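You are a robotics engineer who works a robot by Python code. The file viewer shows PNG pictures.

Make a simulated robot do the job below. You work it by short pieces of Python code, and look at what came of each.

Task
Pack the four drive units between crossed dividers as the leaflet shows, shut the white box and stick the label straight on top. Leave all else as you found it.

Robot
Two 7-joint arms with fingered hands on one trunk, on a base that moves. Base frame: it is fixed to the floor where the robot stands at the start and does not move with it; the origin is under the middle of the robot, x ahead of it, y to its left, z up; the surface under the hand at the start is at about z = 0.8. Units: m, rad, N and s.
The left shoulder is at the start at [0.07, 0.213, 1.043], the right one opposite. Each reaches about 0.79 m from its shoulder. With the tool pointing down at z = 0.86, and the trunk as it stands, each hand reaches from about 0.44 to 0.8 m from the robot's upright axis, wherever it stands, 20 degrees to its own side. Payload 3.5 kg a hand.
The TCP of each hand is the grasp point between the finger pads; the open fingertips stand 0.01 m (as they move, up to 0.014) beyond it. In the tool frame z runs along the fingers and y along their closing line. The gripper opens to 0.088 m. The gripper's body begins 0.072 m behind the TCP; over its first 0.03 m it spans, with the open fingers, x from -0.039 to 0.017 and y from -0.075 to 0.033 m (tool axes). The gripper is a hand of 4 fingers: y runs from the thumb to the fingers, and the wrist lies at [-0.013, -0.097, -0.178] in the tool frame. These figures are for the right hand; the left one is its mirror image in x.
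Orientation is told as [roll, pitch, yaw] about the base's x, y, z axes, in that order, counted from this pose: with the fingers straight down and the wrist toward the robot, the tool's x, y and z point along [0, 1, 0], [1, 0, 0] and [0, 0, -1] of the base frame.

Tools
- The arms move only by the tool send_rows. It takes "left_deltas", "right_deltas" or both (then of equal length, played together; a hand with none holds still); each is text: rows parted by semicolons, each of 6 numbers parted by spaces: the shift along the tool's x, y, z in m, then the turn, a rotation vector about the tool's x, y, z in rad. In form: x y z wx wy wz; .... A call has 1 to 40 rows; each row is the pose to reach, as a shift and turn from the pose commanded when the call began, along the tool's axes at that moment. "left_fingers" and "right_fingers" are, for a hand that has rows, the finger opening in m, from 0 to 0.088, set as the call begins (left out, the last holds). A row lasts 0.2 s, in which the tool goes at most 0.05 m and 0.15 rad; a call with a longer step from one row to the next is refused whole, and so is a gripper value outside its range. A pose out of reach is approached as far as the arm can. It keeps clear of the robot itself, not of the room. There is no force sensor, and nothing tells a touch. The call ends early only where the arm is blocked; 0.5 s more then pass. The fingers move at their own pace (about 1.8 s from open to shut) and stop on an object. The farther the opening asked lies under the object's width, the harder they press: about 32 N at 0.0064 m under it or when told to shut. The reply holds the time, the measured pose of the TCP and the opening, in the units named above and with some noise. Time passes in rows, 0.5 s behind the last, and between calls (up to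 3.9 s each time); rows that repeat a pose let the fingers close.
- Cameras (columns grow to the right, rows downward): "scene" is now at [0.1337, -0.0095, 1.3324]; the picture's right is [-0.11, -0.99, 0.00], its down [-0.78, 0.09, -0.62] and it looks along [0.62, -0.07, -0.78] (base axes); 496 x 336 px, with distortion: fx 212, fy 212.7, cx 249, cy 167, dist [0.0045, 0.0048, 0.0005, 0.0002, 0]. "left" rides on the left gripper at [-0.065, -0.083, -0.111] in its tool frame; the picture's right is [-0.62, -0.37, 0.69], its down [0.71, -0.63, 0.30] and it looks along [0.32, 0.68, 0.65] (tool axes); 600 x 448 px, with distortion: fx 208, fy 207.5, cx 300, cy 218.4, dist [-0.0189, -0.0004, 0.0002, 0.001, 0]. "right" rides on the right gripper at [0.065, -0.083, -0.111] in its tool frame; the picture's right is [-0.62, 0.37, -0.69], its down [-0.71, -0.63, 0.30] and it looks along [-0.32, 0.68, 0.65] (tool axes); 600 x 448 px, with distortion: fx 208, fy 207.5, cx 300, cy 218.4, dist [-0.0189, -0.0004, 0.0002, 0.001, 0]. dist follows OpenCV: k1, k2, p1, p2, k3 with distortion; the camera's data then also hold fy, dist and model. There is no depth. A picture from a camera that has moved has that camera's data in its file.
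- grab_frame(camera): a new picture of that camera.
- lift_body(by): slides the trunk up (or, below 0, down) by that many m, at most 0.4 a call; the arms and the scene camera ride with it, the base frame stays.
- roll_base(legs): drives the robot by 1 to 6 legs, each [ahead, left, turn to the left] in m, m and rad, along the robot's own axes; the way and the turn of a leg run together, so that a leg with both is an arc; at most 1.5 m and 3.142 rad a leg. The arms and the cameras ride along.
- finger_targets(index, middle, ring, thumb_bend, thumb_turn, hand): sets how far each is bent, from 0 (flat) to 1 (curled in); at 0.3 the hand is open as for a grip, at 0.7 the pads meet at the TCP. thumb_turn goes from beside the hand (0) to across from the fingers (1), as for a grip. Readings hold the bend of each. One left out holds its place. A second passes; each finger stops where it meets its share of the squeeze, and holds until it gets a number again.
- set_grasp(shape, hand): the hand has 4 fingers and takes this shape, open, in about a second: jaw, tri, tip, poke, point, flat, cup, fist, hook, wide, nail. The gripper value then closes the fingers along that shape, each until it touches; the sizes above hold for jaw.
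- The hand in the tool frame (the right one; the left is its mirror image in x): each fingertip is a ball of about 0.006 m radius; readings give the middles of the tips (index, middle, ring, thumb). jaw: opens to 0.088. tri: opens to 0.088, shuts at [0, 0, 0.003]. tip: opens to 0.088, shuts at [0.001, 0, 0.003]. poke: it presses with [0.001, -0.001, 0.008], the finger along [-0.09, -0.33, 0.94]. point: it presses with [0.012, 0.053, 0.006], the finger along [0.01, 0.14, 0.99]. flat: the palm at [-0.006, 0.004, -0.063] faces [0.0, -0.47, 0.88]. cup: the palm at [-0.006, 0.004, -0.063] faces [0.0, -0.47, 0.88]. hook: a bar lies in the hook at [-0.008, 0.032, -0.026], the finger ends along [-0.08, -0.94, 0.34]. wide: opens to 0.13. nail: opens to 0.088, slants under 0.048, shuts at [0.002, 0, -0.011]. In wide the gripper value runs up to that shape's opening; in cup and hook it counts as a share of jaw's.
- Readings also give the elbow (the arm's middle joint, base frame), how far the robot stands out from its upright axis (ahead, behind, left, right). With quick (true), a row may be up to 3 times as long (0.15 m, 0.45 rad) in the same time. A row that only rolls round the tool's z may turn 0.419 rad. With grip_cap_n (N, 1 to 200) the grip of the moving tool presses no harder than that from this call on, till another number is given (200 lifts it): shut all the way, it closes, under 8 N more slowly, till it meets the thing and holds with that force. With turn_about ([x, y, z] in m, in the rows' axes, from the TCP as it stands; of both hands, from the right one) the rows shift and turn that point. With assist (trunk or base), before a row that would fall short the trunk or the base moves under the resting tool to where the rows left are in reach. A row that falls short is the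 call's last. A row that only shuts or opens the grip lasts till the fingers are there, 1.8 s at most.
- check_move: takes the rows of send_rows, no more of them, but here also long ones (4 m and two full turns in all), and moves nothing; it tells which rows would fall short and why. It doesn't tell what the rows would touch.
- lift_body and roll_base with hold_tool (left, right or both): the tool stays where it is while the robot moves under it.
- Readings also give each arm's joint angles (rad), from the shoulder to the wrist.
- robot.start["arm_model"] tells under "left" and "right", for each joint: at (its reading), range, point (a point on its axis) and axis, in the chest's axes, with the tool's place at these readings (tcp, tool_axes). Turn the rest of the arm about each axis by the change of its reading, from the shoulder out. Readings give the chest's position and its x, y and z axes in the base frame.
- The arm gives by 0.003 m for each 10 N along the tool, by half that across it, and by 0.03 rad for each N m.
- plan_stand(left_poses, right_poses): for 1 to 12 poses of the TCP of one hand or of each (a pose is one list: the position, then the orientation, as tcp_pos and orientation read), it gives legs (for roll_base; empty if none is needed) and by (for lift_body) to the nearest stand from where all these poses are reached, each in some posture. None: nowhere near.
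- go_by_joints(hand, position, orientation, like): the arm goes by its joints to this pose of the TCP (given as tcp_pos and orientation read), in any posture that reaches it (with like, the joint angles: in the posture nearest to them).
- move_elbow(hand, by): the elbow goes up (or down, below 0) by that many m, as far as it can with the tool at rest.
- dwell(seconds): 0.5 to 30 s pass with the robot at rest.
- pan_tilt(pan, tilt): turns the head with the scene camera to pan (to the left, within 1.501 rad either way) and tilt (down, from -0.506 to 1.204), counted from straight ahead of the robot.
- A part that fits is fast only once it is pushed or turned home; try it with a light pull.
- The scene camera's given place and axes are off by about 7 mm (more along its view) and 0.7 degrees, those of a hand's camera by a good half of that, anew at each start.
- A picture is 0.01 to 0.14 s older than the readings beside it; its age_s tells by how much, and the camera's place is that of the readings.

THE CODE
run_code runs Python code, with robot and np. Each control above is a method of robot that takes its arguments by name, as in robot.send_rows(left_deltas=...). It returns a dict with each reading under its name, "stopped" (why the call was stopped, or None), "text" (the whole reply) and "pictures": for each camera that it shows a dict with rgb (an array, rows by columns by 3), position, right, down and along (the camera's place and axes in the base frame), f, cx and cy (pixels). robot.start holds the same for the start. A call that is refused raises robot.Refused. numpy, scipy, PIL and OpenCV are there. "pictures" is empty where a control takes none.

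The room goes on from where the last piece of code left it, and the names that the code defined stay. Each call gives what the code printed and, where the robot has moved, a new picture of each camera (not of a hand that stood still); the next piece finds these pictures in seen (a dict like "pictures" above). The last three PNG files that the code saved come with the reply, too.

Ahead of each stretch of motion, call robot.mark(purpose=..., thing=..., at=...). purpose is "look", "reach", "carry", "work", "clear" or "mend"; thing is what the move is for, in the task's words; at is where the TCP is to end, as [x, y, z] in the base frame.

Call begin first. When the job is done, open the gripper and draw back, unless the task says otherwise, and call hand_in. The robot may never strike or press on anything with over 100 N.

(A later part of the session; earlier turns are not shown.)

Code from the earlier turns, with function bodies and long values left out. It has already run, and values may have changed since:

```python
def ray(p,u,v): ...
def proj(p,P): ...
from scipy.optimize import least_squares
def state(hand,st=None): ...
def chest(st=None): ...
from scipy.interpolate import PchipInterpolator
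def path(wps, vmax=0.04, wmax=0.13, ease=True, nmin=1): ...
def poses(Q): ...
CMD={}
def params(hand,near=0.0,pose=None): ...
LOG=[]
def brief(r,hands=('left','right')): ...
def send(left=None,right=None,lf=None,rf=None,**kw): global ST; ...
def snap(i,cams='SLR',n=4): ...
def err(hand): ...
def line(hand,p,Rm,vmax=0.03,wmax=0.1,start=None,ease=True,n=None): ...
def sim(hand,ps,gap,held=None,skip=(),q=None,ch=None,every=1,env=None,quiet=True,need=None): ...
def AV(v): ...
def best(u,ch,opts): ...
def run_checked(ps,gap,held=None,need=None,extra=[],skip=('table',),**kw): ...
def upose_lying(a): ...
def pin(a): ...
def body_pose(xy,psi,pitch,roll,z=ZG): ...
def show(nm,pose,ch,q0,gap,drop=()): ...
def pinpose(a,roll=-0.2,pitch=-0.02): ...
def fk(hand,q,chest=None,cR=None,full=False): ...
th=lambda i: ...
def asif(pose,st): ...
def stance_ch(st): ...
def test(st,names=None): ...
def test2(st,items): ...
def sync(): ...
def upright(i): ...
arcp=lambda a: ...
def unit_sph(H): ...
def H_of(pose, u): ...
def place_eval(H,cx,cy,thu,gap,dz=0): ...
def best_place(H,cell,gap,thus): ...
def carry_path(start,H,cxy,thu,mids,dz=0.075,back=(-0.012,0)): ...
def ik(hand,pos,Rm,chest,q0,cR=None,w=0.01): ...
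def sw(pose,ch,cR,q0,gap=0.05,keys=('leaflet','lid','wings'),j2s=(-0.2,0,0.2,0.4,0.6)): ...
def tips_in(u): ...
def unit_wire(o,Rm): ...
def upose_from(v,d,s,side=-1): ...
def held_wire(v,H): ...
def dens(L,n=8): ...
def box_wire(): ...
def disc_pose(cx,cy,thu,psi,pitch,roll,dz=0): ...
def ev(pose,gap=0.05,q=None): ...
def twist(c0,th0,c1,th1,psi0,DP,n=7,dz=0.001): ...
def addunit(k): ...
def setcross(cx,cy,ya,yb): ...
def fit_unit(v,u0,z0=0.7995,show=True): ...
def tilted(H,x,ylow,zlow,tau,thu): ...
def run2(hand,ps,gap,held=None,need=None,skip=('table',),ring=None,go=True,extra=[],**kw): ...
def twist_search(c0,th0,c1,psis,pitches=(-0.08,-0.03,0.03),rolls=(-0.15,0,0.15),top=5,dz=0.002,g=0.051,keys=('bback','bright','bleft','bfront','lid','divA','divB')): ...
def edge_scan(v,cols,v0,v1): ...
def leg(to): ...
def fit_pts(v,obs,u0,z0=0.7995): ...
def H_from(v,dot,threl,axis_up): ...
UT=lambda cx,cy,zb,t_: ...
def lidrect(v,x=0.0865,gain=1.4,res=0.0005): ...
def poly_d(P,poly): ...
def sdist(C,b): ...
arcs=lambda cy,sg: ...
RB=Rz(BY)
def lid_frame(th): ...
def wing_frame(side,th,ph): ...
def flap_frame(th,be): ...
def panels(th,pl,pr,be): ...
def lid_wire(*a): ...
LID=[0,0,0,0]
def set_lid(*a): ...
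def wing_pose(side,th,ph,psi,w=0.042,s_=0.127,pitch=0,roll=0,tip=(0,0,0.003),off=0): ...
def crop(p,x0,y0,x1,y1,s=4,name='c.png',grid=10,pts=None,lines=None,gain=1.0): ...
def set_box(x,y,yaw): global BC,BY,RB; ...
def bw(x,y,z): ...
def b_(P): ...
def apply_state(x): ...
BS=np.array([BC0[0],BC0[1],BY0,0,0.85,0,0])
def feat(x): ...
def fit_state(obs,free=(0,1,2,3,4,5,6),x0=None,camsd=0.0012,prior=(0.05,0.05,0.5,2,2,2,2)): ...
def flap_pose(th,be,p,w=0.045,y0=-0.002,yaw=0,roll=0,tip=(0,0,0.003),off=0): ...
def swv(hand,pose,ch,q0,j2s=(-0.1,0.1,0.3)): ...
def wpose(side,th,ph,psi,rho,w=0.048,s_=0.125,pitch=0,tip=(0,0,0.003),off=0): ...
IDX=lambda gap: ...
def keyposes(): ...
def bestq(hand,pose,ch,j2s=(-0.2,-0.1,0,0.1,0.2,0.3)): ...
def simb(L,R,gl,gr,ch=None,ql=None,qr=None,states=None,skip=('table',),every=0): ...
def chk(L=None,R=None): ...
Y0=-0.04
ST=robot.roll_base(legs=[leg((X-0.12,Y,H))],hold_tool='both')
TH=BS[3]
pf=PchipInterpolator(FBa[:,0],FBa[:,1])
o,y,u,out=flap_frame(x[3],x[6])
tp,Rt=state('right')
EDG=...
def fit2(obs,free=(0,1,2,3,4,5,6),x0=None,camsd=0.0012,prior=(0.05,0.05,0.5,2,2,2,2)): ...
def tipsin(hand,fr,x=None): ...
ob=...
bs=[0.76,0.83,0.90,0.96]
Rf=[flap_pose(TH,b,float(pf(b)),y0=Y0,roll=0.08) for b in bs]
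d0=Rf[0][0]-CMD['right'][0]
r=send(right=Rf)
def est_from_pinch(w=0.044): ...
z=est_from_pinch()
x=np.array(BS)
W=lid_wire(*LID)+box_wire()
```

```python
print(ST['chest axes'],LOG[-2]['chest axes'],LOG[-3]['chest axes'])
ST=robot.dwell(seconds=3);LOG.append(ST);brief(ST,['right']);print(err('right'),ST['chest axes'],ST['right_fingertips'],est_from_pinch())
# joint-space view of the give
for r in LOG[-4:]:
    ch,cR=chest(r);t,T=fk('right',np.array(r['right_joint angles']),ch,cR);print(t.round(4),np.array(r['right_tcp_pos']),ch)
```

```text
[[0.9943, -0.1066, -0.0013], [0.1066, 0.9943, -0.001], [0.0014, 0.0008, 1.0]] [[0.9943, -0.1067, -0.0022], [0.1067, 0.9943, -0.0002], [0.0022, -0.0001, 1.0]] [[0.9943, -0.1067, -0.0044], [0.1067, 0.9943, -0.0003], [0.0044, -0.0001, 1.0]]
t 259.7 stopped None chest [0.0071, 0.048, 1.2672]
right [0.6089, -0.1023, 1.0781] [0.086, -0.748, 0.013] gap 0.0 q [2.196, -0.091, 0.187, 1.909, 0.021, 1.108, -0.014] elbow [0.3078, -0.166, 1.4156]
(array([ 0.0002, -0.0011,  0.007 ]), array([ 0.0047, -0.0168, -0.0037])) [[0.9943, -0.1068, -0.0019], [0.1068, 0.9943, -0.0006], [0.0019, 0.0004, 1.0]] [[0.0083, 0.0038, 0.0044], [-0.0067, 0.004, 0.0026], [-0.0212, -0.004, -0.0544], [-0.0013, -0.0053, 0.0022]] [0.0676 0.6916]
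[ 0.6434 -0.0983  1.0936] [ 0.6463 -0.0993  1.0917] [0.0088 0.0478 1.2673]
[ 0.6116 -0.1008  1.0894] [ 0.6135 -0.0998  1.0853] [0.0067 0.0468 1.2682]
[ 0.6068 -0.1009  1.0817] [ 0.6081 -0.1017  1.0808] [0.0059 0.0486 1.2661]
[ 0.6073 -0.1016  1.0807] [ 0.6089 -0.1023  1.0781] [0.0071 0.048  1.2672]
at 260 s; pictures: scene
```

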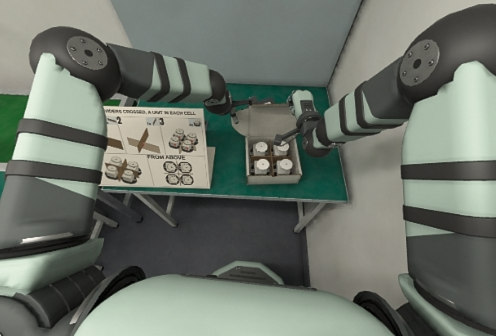

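```python
pf=PchipInterpolator([0.7,0.96,1.35,1.9],[0.68,0.731,0.78,0.78])
bs=[1.02,1.10,1.19,1.28,1.35]
Rf=[flap_pose(TH,b,float(pf(b)),y0=Y0,roll=0.08) for b in bs]
sim('right',Rf,0.003,skip=('table','flap'));chk(None,Rf)
robot.mark(purpose='work',thing='front flap of the white box lid',at=[float(v) for v in Rf[-1][0]])
r=send(right=Rf);print(r['right_fingertips'],r['chest axes'])
snap(81)
z=est_from_pinch();print(z)
x=np.array(BS);x[3],x[6]=z;apply_state(x);W=lid_wire(*LID)+box_wire()
crop(AV('S81'),220,75,330,195,8,'a.png',lines=W)
crop(AV('L81'),200,0,600,448,2,'b.png',grid=20,lines=W)
crop(AV('R81'),0,60,400,448,2,'c.png',grid=20,lines=W)
```

```text
worst {'lid': (0.023, 7, 4), 'wingR': (0.047, 7, 4), 'wingL': (0.119, 0, 4), 'wall': (0.121, 66, 4), 'uRR': (0.176, 21, 4), 'bback': (0.178, 21, 4)} ikerr 0.0000 q [ 2.1  -0.09  0.17  1.89 -0.04  1.21 -0.08]
every row is in reach
right fingertips at the last pose, as now bent (base frame): [[0.607, -0.093, 1.055], [0.608, -0.107, 1.056], [0.562, -0.128, 1.09], [0.6, -0.103, 1.05]]
t 261.1 stopped None chest [0.0049, 0.0487, 1.2665]
right [0.6015, -0.1012, 1.0652] [0.091, -0.807, 0.009] gap 0.0 q [2.128, -0.112, 0.164, 1.908, 0.0, 1.236, -0.016] elbow [0.3156, -0.1622, 1.3969]
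 err right [-0.0004  0.0001  0.0103] [ 0.008 -0.027 -0.004]
[[0.0083, 0.0038, 0.0044], [-0.0057, 0.0054, 0.0029], [-0.0212, -0.004, -0.0544], [-0.0007, -0.0056, 0.0014]] [[0.9943, -0.1067, -0.0011], [0.1067, 0.9943, -0.0008], [0.0012, 0.0006, 1.0]]
[0.0567 1.0577]
at 261 s; pictures: scene, right, a.png, b.png, c.png
```

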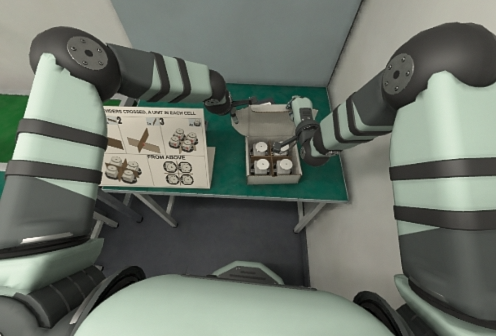

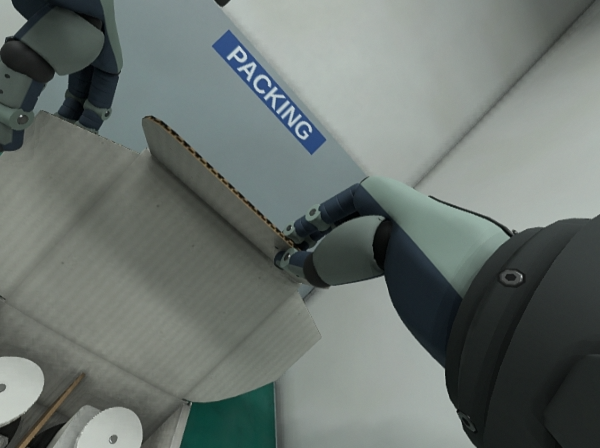

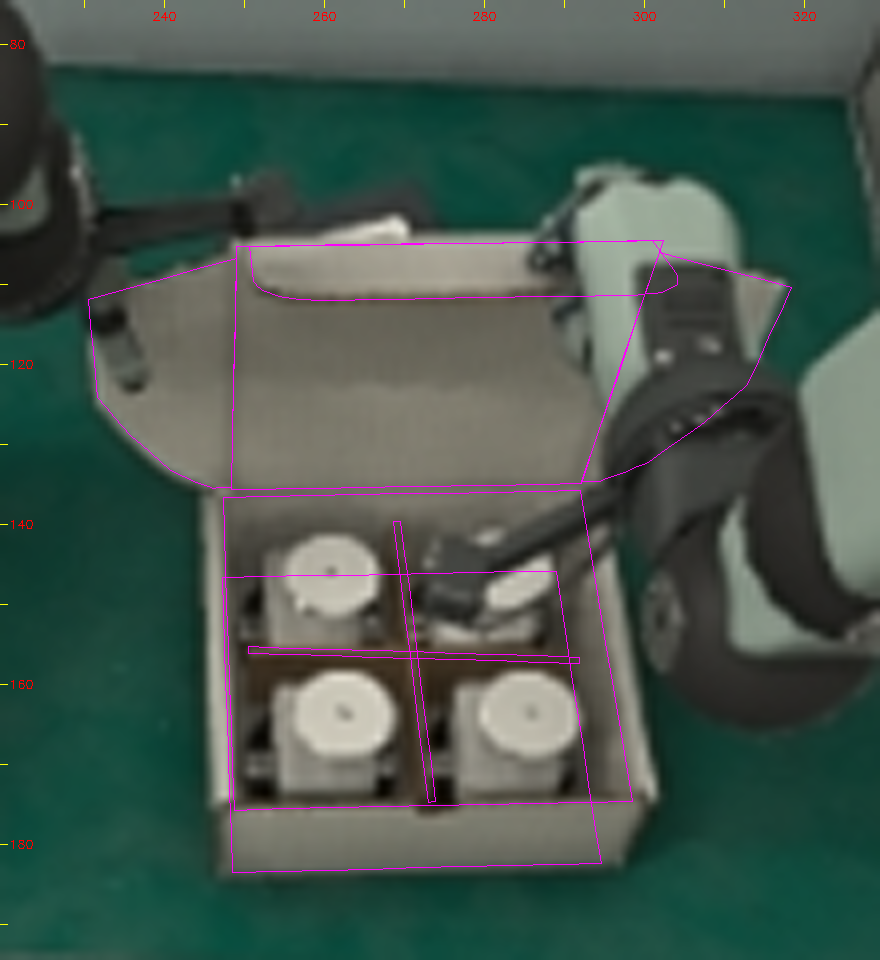

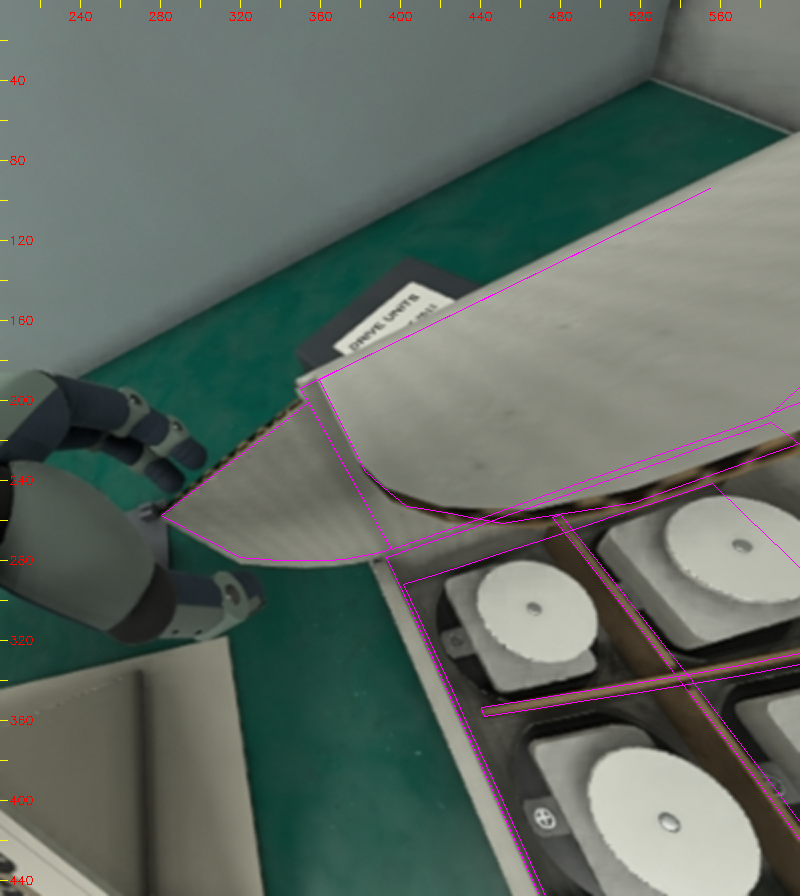

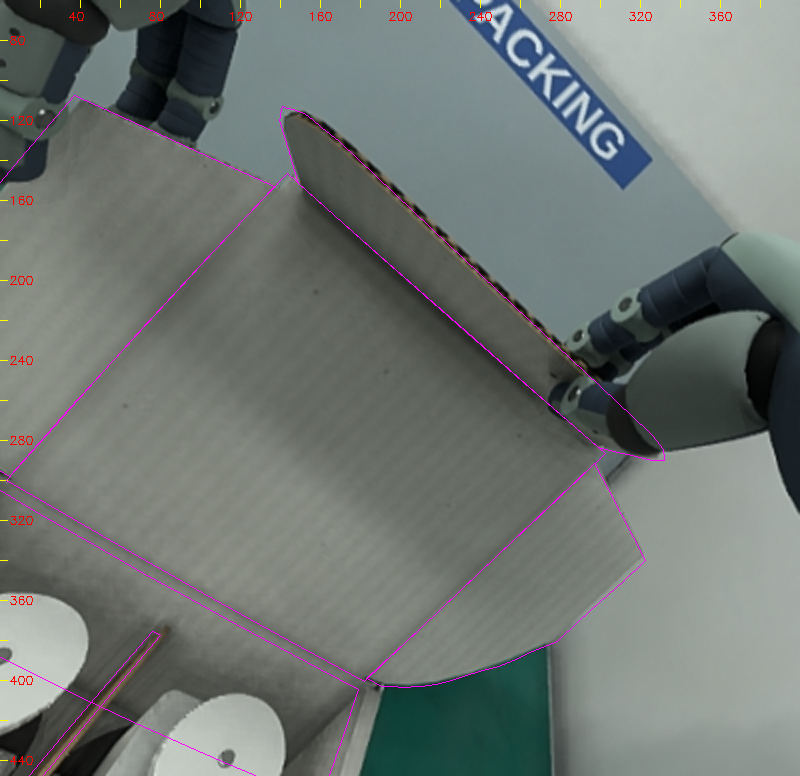

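```python
DN=np.array([0,0,-0.010])
def fp(th,be,p,gap=None,dn=1.0,w=0.044):
    ps=flap_pose(th,be,p,w=w,y0=Y0,roll=0.08) if gap is None else flap_pose(th,be,p,w=w,y0=Y0,roll=0.08,tip=(0,gap/2+0.006,0.003),off=0.006)
    return ps[0]+DN*dn,ps[1]
RA=[fp(0.05,b,0.78) for b in(1.13,1.22,1.31,1.38)]
print(RA[0][0]-CMD['right'][0])
RB_=[fp(0.05,b,p,g) for b,p,g in((1.43,0.77,0.014),(1.50,0.76,0.024),(1.58,0.74,0.024),(1.67,0.72,0.024),(1.75,0.70,0.024),(1.81,0.69,0.024),(1.84,0.68,0.024))]
print(np.round([p for p,_ in RA+RB_],4))
simb([CMD['left']],RA+RB_,0.045,[0.003]*4+[0.014,0.024],states=[(0.05,0.05,0,b) for b in(1.13,1.22,1.31,1.38,1.43,1.5,1.58,1.67,1.75,1.81,1.84)],skip=('table','flap'))
chk(None,RA+RB_)
robot.mark(purpose='work',thing='front flap of the white box lid',at=[float(v) for v in RB_[-1][0]])
r=send(right=RA);print(r['right_fingertips'],est_from_pinch())
```

```text
[-0.0011 -0.     -0.0022]
[[ 0.6008 -0.1013  1.0527]
 [ 0.5995 -0.1014  1.0489]
 [ 0.5985 -0.1014  1.0451]
 [ 0.5979 -0.1014  1.0421]
 [ 0.5889 -0.1016  1.0368]
 [ 0.5846 -0.1017  1.0305]
 [ 0.584  -0.1017  1.0272]
 [ 0.5837 -0.1017  1.0236]
 [ 0.5837 -0.1017  1.0203]
 [ 0.5839 -0.1017  1.0178]
 [ 0.5841 -0.1017  1.0167]]
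left {'wingL': (0.0173, 7, 0), 'leaflet': (0.0346, 34, 10), 'lid': (0.0451, 21, 0), 'bleft': (0.1246, 21, 10), 'bback': (0.129, 0, 10)} margin 0.56
right {'lid': (0.0293, 7, 0), 'wingR': (0.0492, 7, 3), 'wingL': (0.1199, 0, 3), 'wall': (0.1215, 66, 10), 'uRR': (0.1322, 21, 10)} margin 0.29
hands (0.095, (45, 6), 0) elbow y -0.177 [1.96 0.16 0.69 1.45 0.66 0.21 0.24] [ 2.05 -0.06  0.18  1.89 -0.06  1.16 -0.14]
every row is in reach
right fingertips at the last pose, as now bent (base frame): [[0.589, -0.094, 1.017], [0.59, -0.108, 1.017], [0.548, -0.128, 1.056], [0.581, -0.103, 1.011]]
t 262.4 stopped None chest [0.0037, 0.0486, 1.2663]
right [0.5987, -0.1013, 1.0577] [0.086, -0.833, 0.017] gap 0.0013 q [2.089, -0.129, 0.145, 1.897, -0.012, 1.29, -0.014] elbow [0.3221, -0.1576, 1.3865]
 err right [0.0008 0.0001 0.0156] [ 0.005 -0.053  0.001]
[[0.0077, 0.0063, 0.0043], [-0.0103, 0.0091, 0.0039], [-0.0212, -0.004, -0.0544], [-0.0007, -0.0056, 0.0014]] [0.05   1.2259]
at 262 s; pictures: scene, right
```

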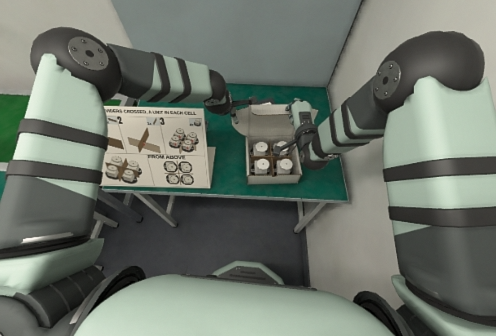

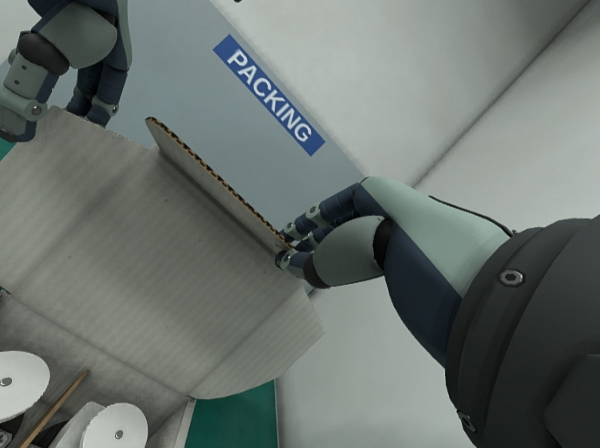

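```python
RB_=[fp(0.05,b,p,g) for b,p,g in((1.36,0.77,0.014),(1.42,0.755,0.024),(1.51,0.735,0.024),(1.61,0.715,0.024),(1.71,0.695,0.024),(1.79,0.68,0.024),(1.83,0.67,0.024))]
r=send(right=RB_,rf=0.024);print(r['right_fingertips'])
snap(82)
def est_from_tips(w=0.044,off=0.006):
    tp,Rt=state('right');c=tp+Rt@np.array(ST['right_fingertips'])[[0,1]].mean(0)
    def f(z):
        o,y,u,out=flap_frame(*z);return [(c-o)@u-w,(c-o)@out-off]
    return least_squares(f,[0.05,1.6]).x
z=est_from_tips();print(z)
x=np.array(BS);x[3],x[6]=z;apply_state(x);W=lid_wire(*LID)+box_wire()
crop(AV('S82'),220,75,330,195,8,'a.png',lines=W)
crop(AV('L82'),200,100,600,448,2,'b.png',grid=20,lines=W)
crop(AV('R82'),0,60,400,448,2,'c.png',grid=20,lines=W)
```

```text
t 264.2 stopped None chest [0.0086, 0.0463, 1.2662]
right [0.5841, -0.1033, 1.0237] [0.074, -0.681, 0.027] gap 0.0269 q [2.08, -0.112, 0.161, 1.929, 0.01, 1.18, -0.019] elbow [0.323, -0.1606, 1.3836]
 err right [ 0.0002 -0.0016  0.0064] [-0.004 -0.011  0.002]
[[0.0069, 0.0192, 0.0033], [-0.0072, 0.0213, 0.0033], [-0.021, -0.0067, -0.047], [-0.0002, -0.0171, 0.0023]]
[0.0409 1.892 ]
at 264 s; pictures: scene, right, a.png, b.png, c.png
```

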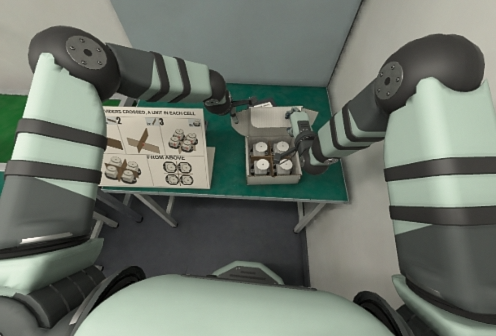

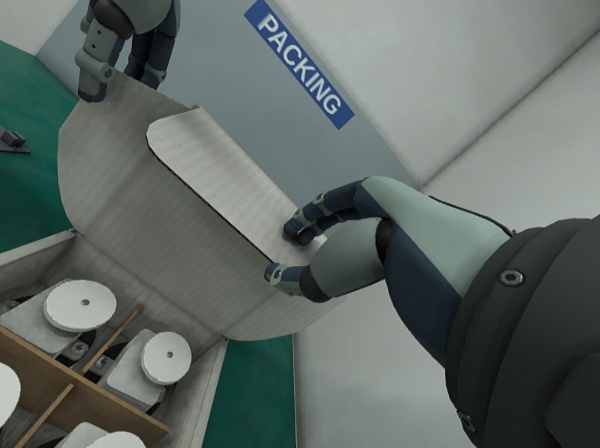

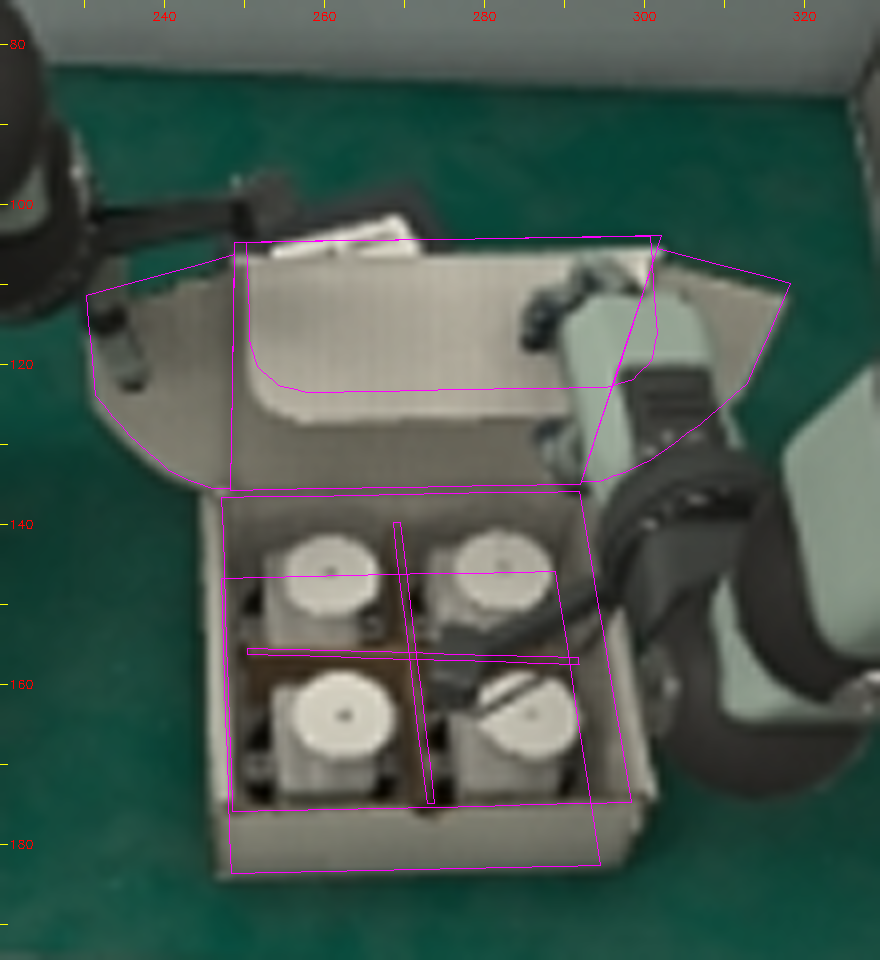

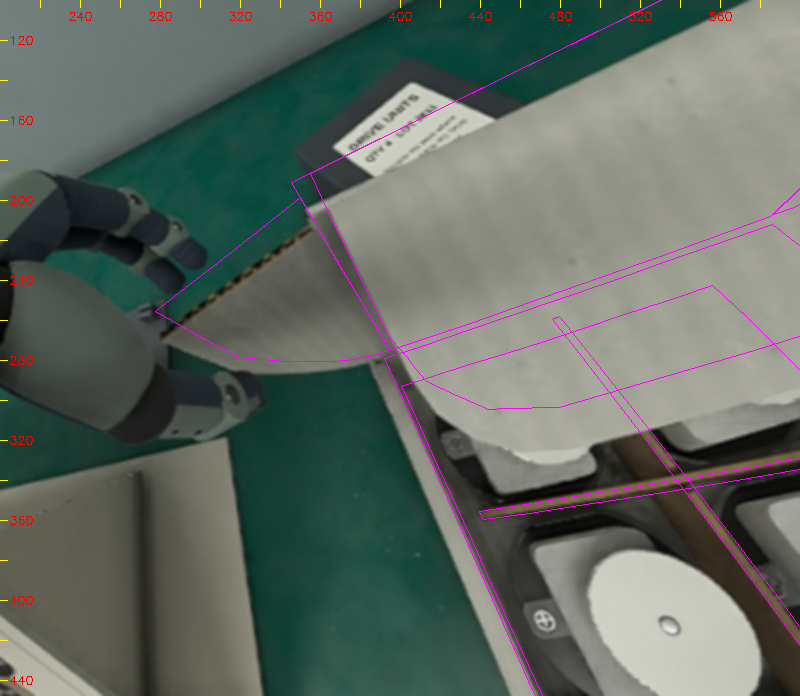

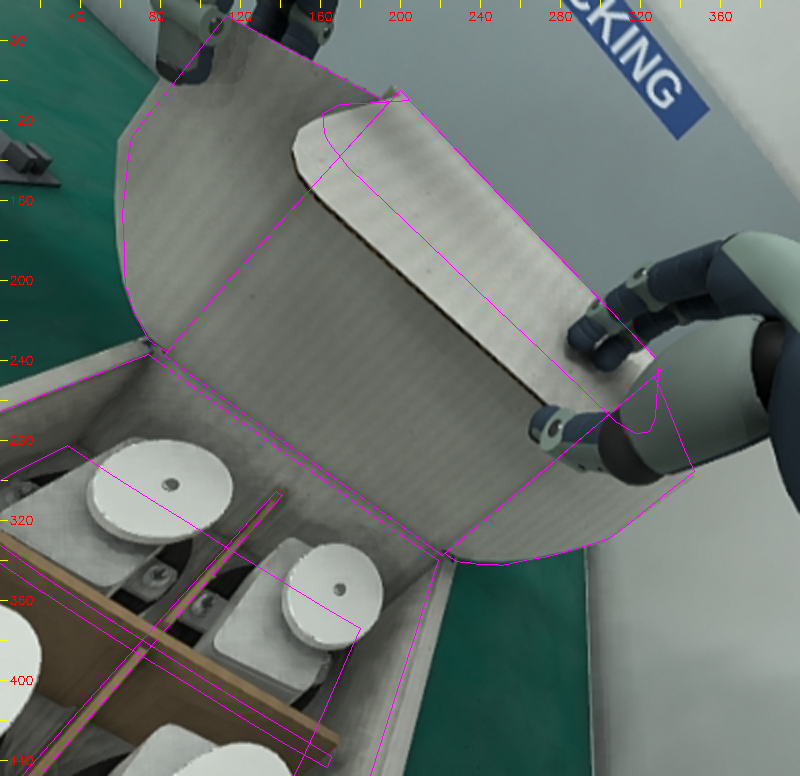

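```python
ob={'S82':{'RL':(260.7,146.0),'RR':(282.3,145.3),'FL':(262.5,163.8),'ftop':[(262,127.2),(283,126.7)]},
 'L82':{'FL':(534.0,412.5),'tipL':(280.5,268.5),'corL':(354.0,206.0),'ftop':[(500,321),(580,301)]},
 'R82':{'RL':(85.3,302.0),'RR':(169.5,354.3),'ftop':[(180,178),(260,250)],'corL':(197,105)}}
x=np.array(BS);x[3]=0.1;x[6]=2.0
x=fit2(ob,free=(0,1,2,3,4,6),x0=x);apply_state(x);tipsin('right','flap');tipsin('left','L')
```

```text
state [ 0.5644 -0.0621  0.0112  0.1064  0.0414  0.0011  2.0111] sd [0.0013 0.0009 0.0058 0.0038 0.0157 0.0142]
  S82 [-0.0001  0.0006 -0.0001] {'RL': [0.3, 0.0], 'RR': [0.2, 0.2], 'FL': [-0.1, -0.3], 'ftop': [0.1, -0.1]}
  L82 [-0.0013 -0.      0.0005] {'FL': [0.2, -0.4], 'tipL': [-0.3, 0.1], 'corL': [0.2, 0.4], 'ftop': [0.2, 0.3]}
  R82 [ 0.0016 -0.0006 -0.0002] {'RL': [0.1, 0.0], 'RR': [-0.0, 0.8], 'ftop': [0.7, -0.1], 'corL': [-0.5, -0.4]}
right flap [[-0.0341, 0.0336, 0.0094], [-0.0481, 0.0312, 0.0085], [-0.0664, 0.0652, 0.0533], [-0.0417, 0.0695, 0.005]]
left L [[0.0511, 0.1244, 0.0336], [0.0651, 0.1199, 0.0309], [0.0814, 0.169, -0.0043], [0.0458, 0.1296, -0.0226]]
at 264 s; pictures: none, as the robot has not moved
```

```python
p0=params('right',near=[0,-0.6,0]);print(p0)
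p1=p0+[-0.003,0,0.03,0,0.06,0]
p2=p0+[0.004,-0.012,0.062,-0.02,0.25,0.03]
Rp=poses(path([p0,p1,p2],vmax=0.016,wmax=0.08))
print(len(Rp))
simb([CMD['left']],Rp[-1:],0.045,0.045,states=[(0.04,0.05,0,1.5)])
chk(None,Rp)
robot.mark(purpose='clear',thing='front flap of the white box lid',at=[float(v) for v in Rp[-1][0]])
r=send(right=Rp,rf=0.045)
snap(83)
x=np.array(BS);x[3]=0.04;x[6]=1.6;apply_state(x);W=lid_wire(*LID)+box_wire()
crop(AV('S83'),220,75,330,195,8,'a.png',lines=W)
crop(AV('L83'),200,100,600,448,2,'b.png',grid=20,lines=W)
crop(AV('R83'),0,100,400,448,2,'c.png',grid=20,lines=W)
```

```text
[ 0.5839 -0.1017  1.0173  0.0208 -0.67    0.08  ]
7
left {'wingL': (0.0144, 7, 0), 'leaflet': (0.0346, 34, 0), 'lid': (0.0475, 21, 0), 'flap': (0.0476, 25, 0), 'bleft': (0.1247, 21, 0)} margin 0.57
right {'flap': (0.02, 21, 0), 'lid': (0.0461, 7, 0), 'wingR': (0.0589, 7, 0), 'wall': (0.1192, 66, 0), 'wingL': (0.1387, 0, 0)} margin 0.36
hands (0.094, (46, 45), 0) elbow y -0.180 [1.97 0.17 0.69 1.48 0.66 0.22 0.24] [ 2.36 -0.04  0.19  1.94  0.01  0.64  0.01]
every row is in reach
right fingertips at the last pose, as now bent (base frame): [[0.606, -0.107, 1.085], [0.608, -0.121, 1.084], [0.564, -0.14, 1.117], [0.574, -0.114, 1.071]]
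t 266.7 stopped None chest [0.008, 0.048, 1.2673]
right [0.5878, -0.1146, 1.0792] [0.108, -0.421, 0.002] gap 0.0454 q [2.361, -0.024, 0.197, 1.948, 0.019, 0.651, -0.005] elbow [0.2773, -0.1816, 1.4537]
 err right [-0.0001 -0.0009 -0.0001] [-0.002 -0.001  0.   ]
at 267 s; pictures: scene, right, a.png, b.png, c.png
```

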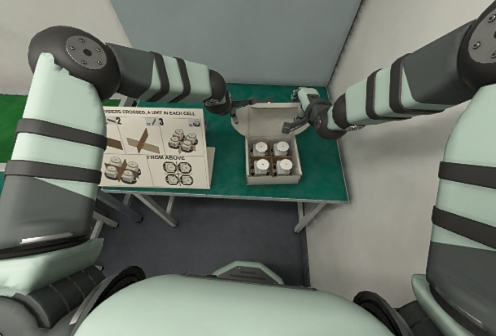

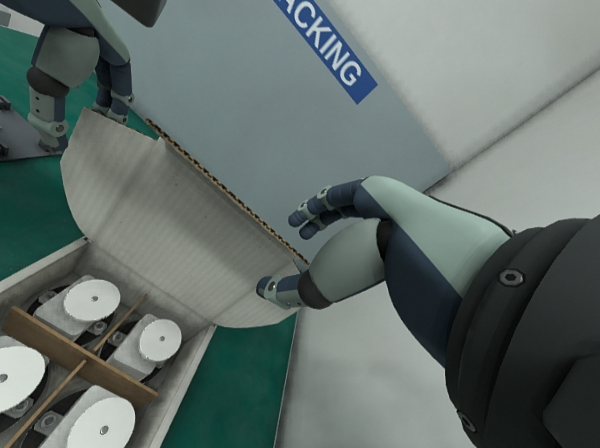

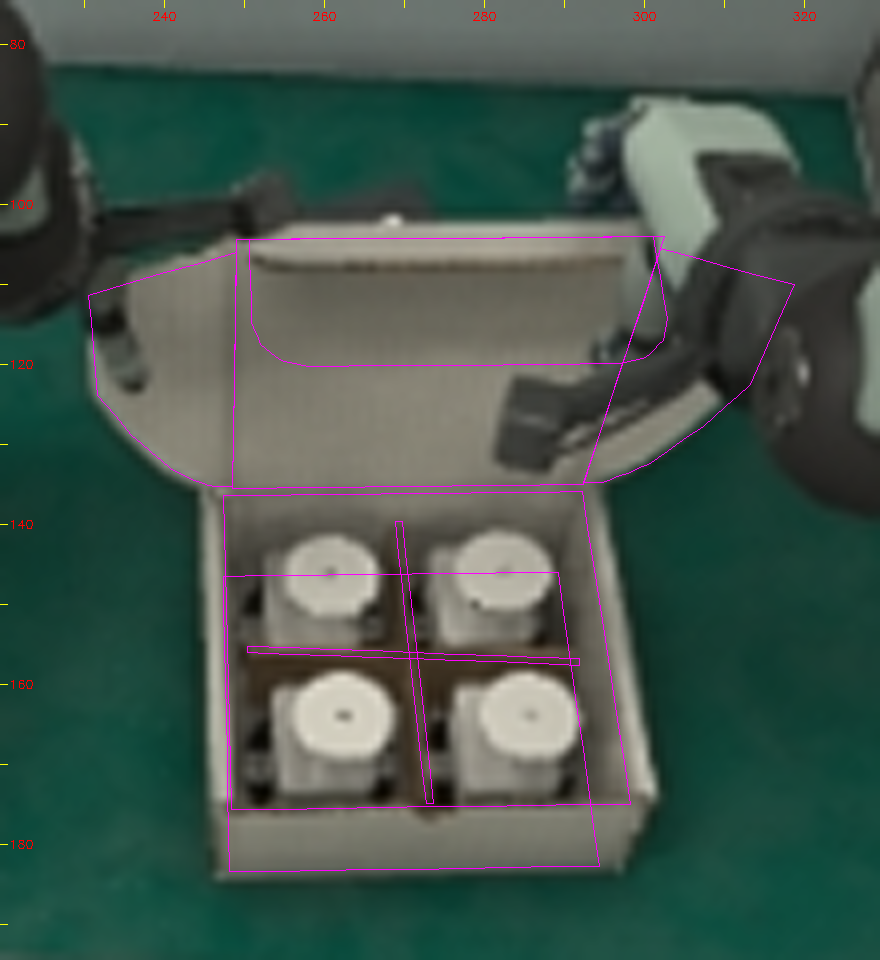

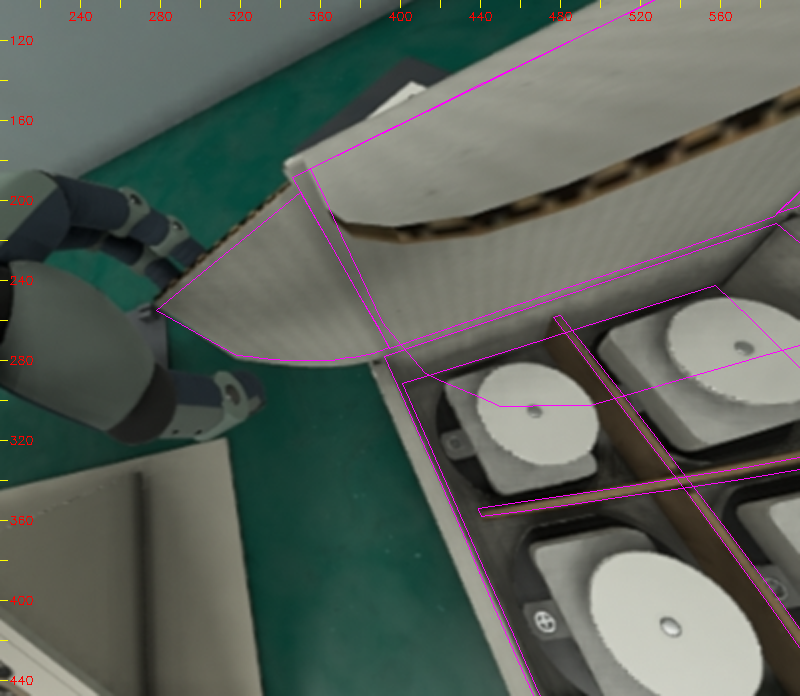

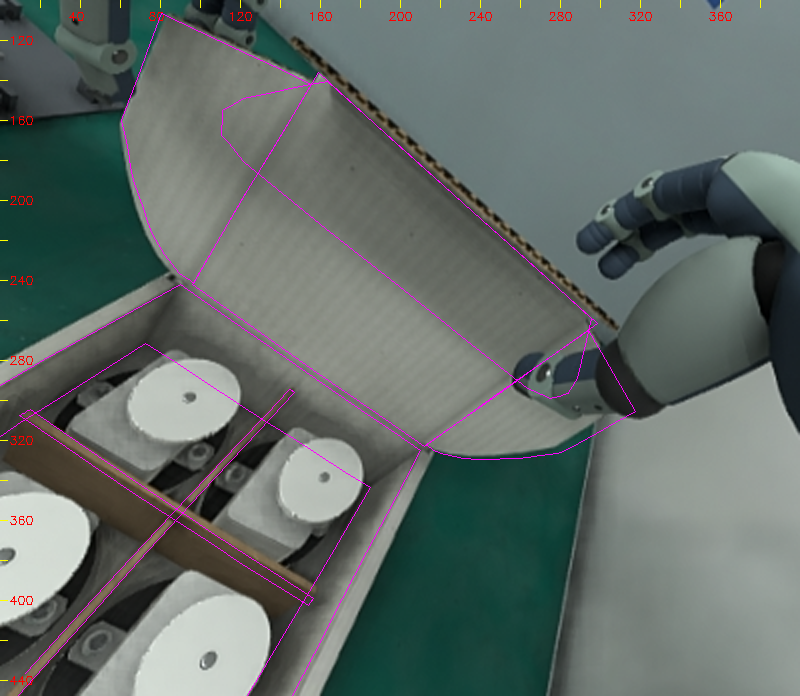

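```python
ob={'S83':{'RL':(260.7,146.0),'RR':(282.5,145.3),'FL':(262.5,163.8),'FR':(285.8,163.8),'ftop':[(262,107.8),(290,107.1)]},
 'L83':{'RL':(467,305),'RR':(571.8,273.5),'FL':(534.8,413),'tipL':(277,257),'corL':(343.5,184),'ftop':[(500,189),(580,157)]},
 'R83':{'RL':(94.5,298.3),'RR':(162,338),'FR':(104,429),'FL':(4,377.5),'ftop':[(180,146),(280,236)],'corL':(159.5,137),'tipL':(82.5,107.5)}}
x=np.array(BS);x[3]=0.03;x[6]=0.95
x=fit2(ob,free=(0,1,2,3,4,6),x0=x);apply_state(x);tipsin('right','flap');tipsin('left','L')
snap(84)
W=lid_wire(*LID)+box_wire()
crop(AV('L84'),200,100,600,448,2,'b.png',grid=20,lines=W)
crop(AV('R84'),0,100,400,448,2,'c.png',grid=20,lines=W)
```

```text
state [ 0.5637 -0.0621  0.0167  0.0137  0.0766  0.0011  0.9737] sd [0.001  0.0008 0.0041 0.0072 0.025  0.0207]
  S83 [ 0.      0.0005 -0.    ] {'RL': [0.3, 0.2], 'RR': [-0.0, 0.3], 'FL': [-0.0, -0.1], 'FR': [0.0, -0.3], 'ftop': [0.2, -0.1]}
  L83 [-0.0009 -0.      0.0002] {'RL': [-0.2, -0.1], 'RR': [0.6, -0.3], 'FL': [-0.2, -0.0], 'tipL': [0.3, -1.3], 'corL': [-0.3, 0.9], 'ftop': [-0.2, 0.2]}
  R83 [ 0.0008 -0.0005 -0.0014] {'RL': [0.4, -0.1], 'RR': [0.3, 0.5], 'FR': [1.1, -0.2], 'FL': [-2.1, -0.2], 'ftop': [0.1, -0.3], 'corL': [1.7, -0.5], 'tipL': [-1.5, 0.0]}
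right flap [[-0.0449, 0.0542, 0.0185], [-0.06, 0.0525, 0.0181], [-0.0785, 0.1126, 0.0132], [-0.052, 0.0847, -0.0314]]
left L [[0.05, 0.1262, 0.0254], [0.0641, 0.1215, 0.0237], [0.0822, 0.167, -0.0152], [0.047, 0.1263, -0.0313]]
at 267 s; pictures: b.png, c.png
```

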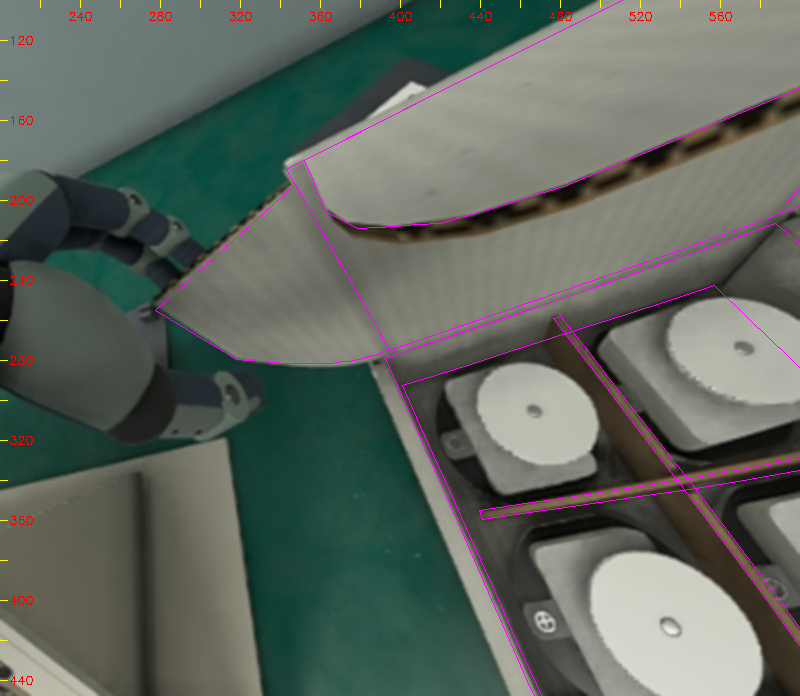

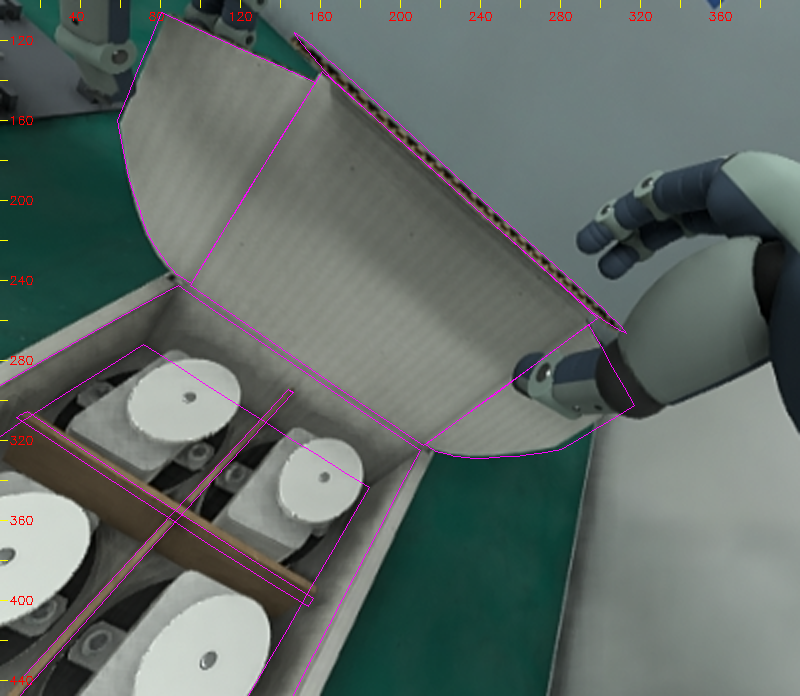

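```python
TH=0.018;WP=0.050;SP=0.125
x=np.array(BS);x[3]=TH;x[4]=0.065;x[5]=0.01;apply_state(x)
Lg=wpose('L',TH,0.065,0.22,0.27,w=WP,s_=SP);Rg=wpose('R',TH,0.01,0.18,0.27,w=WP,s_=SP)
p0=params('right',near=[0,-0.4,0]);pg=params('right',pose=Rg);print(p0,pg)
p1=np.r_[0.608,-0.165,1.088,p0[3:]*0.55+pg[3:]*0.45];p2=np.r_[pg[:3]+[-0.003,-0.010,0.05],pg[3:]*0.95]
Rp=poses(path([p0,p1,p2,pg],vmax=0.028,wmax=0.1));Lp=line('left',*Lg,n=3)
ql,qr=simb(Lp,Rp,0.045,0.045);chk(Lp,Rp);print(len(Rp))
PH=[0.06,0.14,0.25,0.38,0.52,0.67,0.82,0.96,1.08,1.17]
psf=PchipInterpolator([0,0.25,0.55,0.85,1.2],[0.22,0.42,0.58,0.63,0.63]);rhf=lambda ph:float(np.interp(ph,[0,0.3,0.9],[0.27,0.29,0.4]))
def ph1(side,ph,dl=None):
    p,Rm=wpose(side,TH,ph,float(psf(ph)),rhf(ph),w=WP,s_=SP);sg=1 if side=='L' else -1
    dl=float(np.interp(ph,[0.03,0.3],[0,0.005])) if dl is None else dl
    return p-sg*RB[:,1]*dl,Rm
L1=[ph1('L',a) for a in PH];R1=[ph1('R',a) for a in PH]
ql,qr=simb(L1,R1,0.003,0.003,ql=ql,qr=qr,states=[(TH,a,a,0.97) for a in PH],skip=('table','wingL','wingR'),every=3)
```

```text
[ 0.5879 -0.1137  1.0793  0.0008 -0.42    0.11  ] [ 0.6507 -0.201   1.0014 -0.1633 -0.      0.27  ]
left {'wingL': (0.0154, 7, 0), 'leaflet': (0.0345, 35, 8), 'lid': (0.0465, 21, 8), 'flap': (0.0471, 45, 8), 'bleft': (0.1248, 21, 0)} margin 0.57
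right {'flap': (0.0139, 7, 0), 'wingR': (0.0191, 7, 8), 'lid': (0.045, 0, 3), 'wall': (0.0611, 58, 6), 'bright': (0.1262, 21, 8)} margin 0.40
hands (0.099, (46, 45), 0) elbow y -0.246 [1.96 0.18 0.68 1.46 0.61 0.2  0.18] [ 2.01  0.16  0.13  1.27 -0.09 -0.09  0.04]
every row is in reach
left fingertips at the last pose, as now bent (base frame): [[0.673, 0.074, 1.0], [0.671, 0.089, 0.996], [0.631, 0.106, 1.041], [0.616, 0.068, 0.999]]
right fingertips at the last pose, as now bent (base frame): [[0.68, -0.198, 1.001], [0.678, -0.212, 0.997], [0.639, -0.233, 1.041], [0.622, -0.196, 0.999]]
9
0 [1.96 0.16 0.7  1.45 0.66 0.21 0.24] [ 2.03  0.14  0.14  1.32 -0.02 -0.04  0.12]
3 [1.94 0.08 0.76 1.46 0.88 0.26 0.55] [2.08 0.1  0.2  1.47 0.18 0.09 0.36]
6 [1.93 0.05 0.81 1.53 0.99 0.34 0.79] [2.11 0.11 0.25 1.6  0.26 0.23 0.53]
9 [1.93 0.02 0.83 1.54 1.02 0.35 0.84] [2.13 0.1  0.28 1.66 0.28 0.27 0.57]
left {'lid': (0.0328, 0, 9), 'flap': (0.0338, 27, 9), 'leaflet': (0.0361, 35, 0), 'bleft': (0.1177, 7, 9), 'bback': (0.1252, 7, 6)} margin 0.42
right {'lid': (0.0328, 0, 9), 'flap': (0.0336, 27, 9), 'wall': (0.0707, 58, 0), 'bright': (0.1179, 7, 9), 'bback': (0.1261, 7, 7)} margin 0.50
hands (0.043, (46, 46), 9) elbow y -0.237 [1.93 0.02 0.83 1.54 1.02 0.35 0.84] [2.13 0.1  0.28 1.66 0.28 0.27 0.57]
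at 267 s; pictures: scene
```

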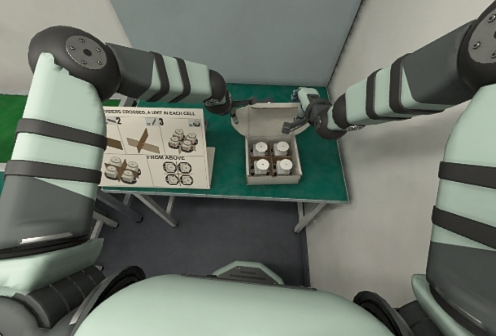

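```python
robot.mark(purpose='reach',thing='side wings of the white box lid',at=[float(v) for v in Rg[0]])
r=send(left=Lp,right=Rp)
snap(85)
W=lid_wire(*LID)+box_wire()
crop(AV('S85'),210,70,340,195,7,'a.png',lines=W)
crop(AV('L85'),200,100,600,448,2,'b.png',grid=20,lines=W)
crop(AV('R85'),0,100,400,448,2,'c.png',grid=20,lines=W)
tipsin('left','L');tipsin('right','R')
```

```text
t 269.5 stopped None chest [0.009, 0.0478, 1.266]
left [0.6435, 0.075, 1.001] [-0.268, 0.002, 0.239] gap 0.0451 q [1.974, 0.182, 0.684, 1.473, 0.62, 0.208, 0.188] elbow [0.3735, 0.2548, 1.3587]
right [0.6508, -0.1997, 1.0016] [0.271, -0.002, -0.167] gap 0.0454 q [2.026, 0.154, 0.12, 1.306, -0.093, -0.073, 0.044] elbow [0.3195, -0.2425, 1.3689]
 err left [ 0.0002  0.0001 -0.0003] [0.001 0.002 0.002]
 err right [0.0001 0.0013 0.0002] [ 0.001 -0.002 -0.004]
left L [[0.0481, 0.1265, 0.0293], [0.0622, 0.1217, 0.0281], [0.0816, 0.1674, -0.01], [0.0469, 0.1268, -0.0274]]
right R [[0.0461, 0.1272, 0.0297], [0.0605, 0.1232, 0.0279], [0.0807, 0.168, -0.0116], [0.0434, 0.1259, -0.0292]]
at 270 s; pictures: scene, right, left, a.png, b.png, c.png
```

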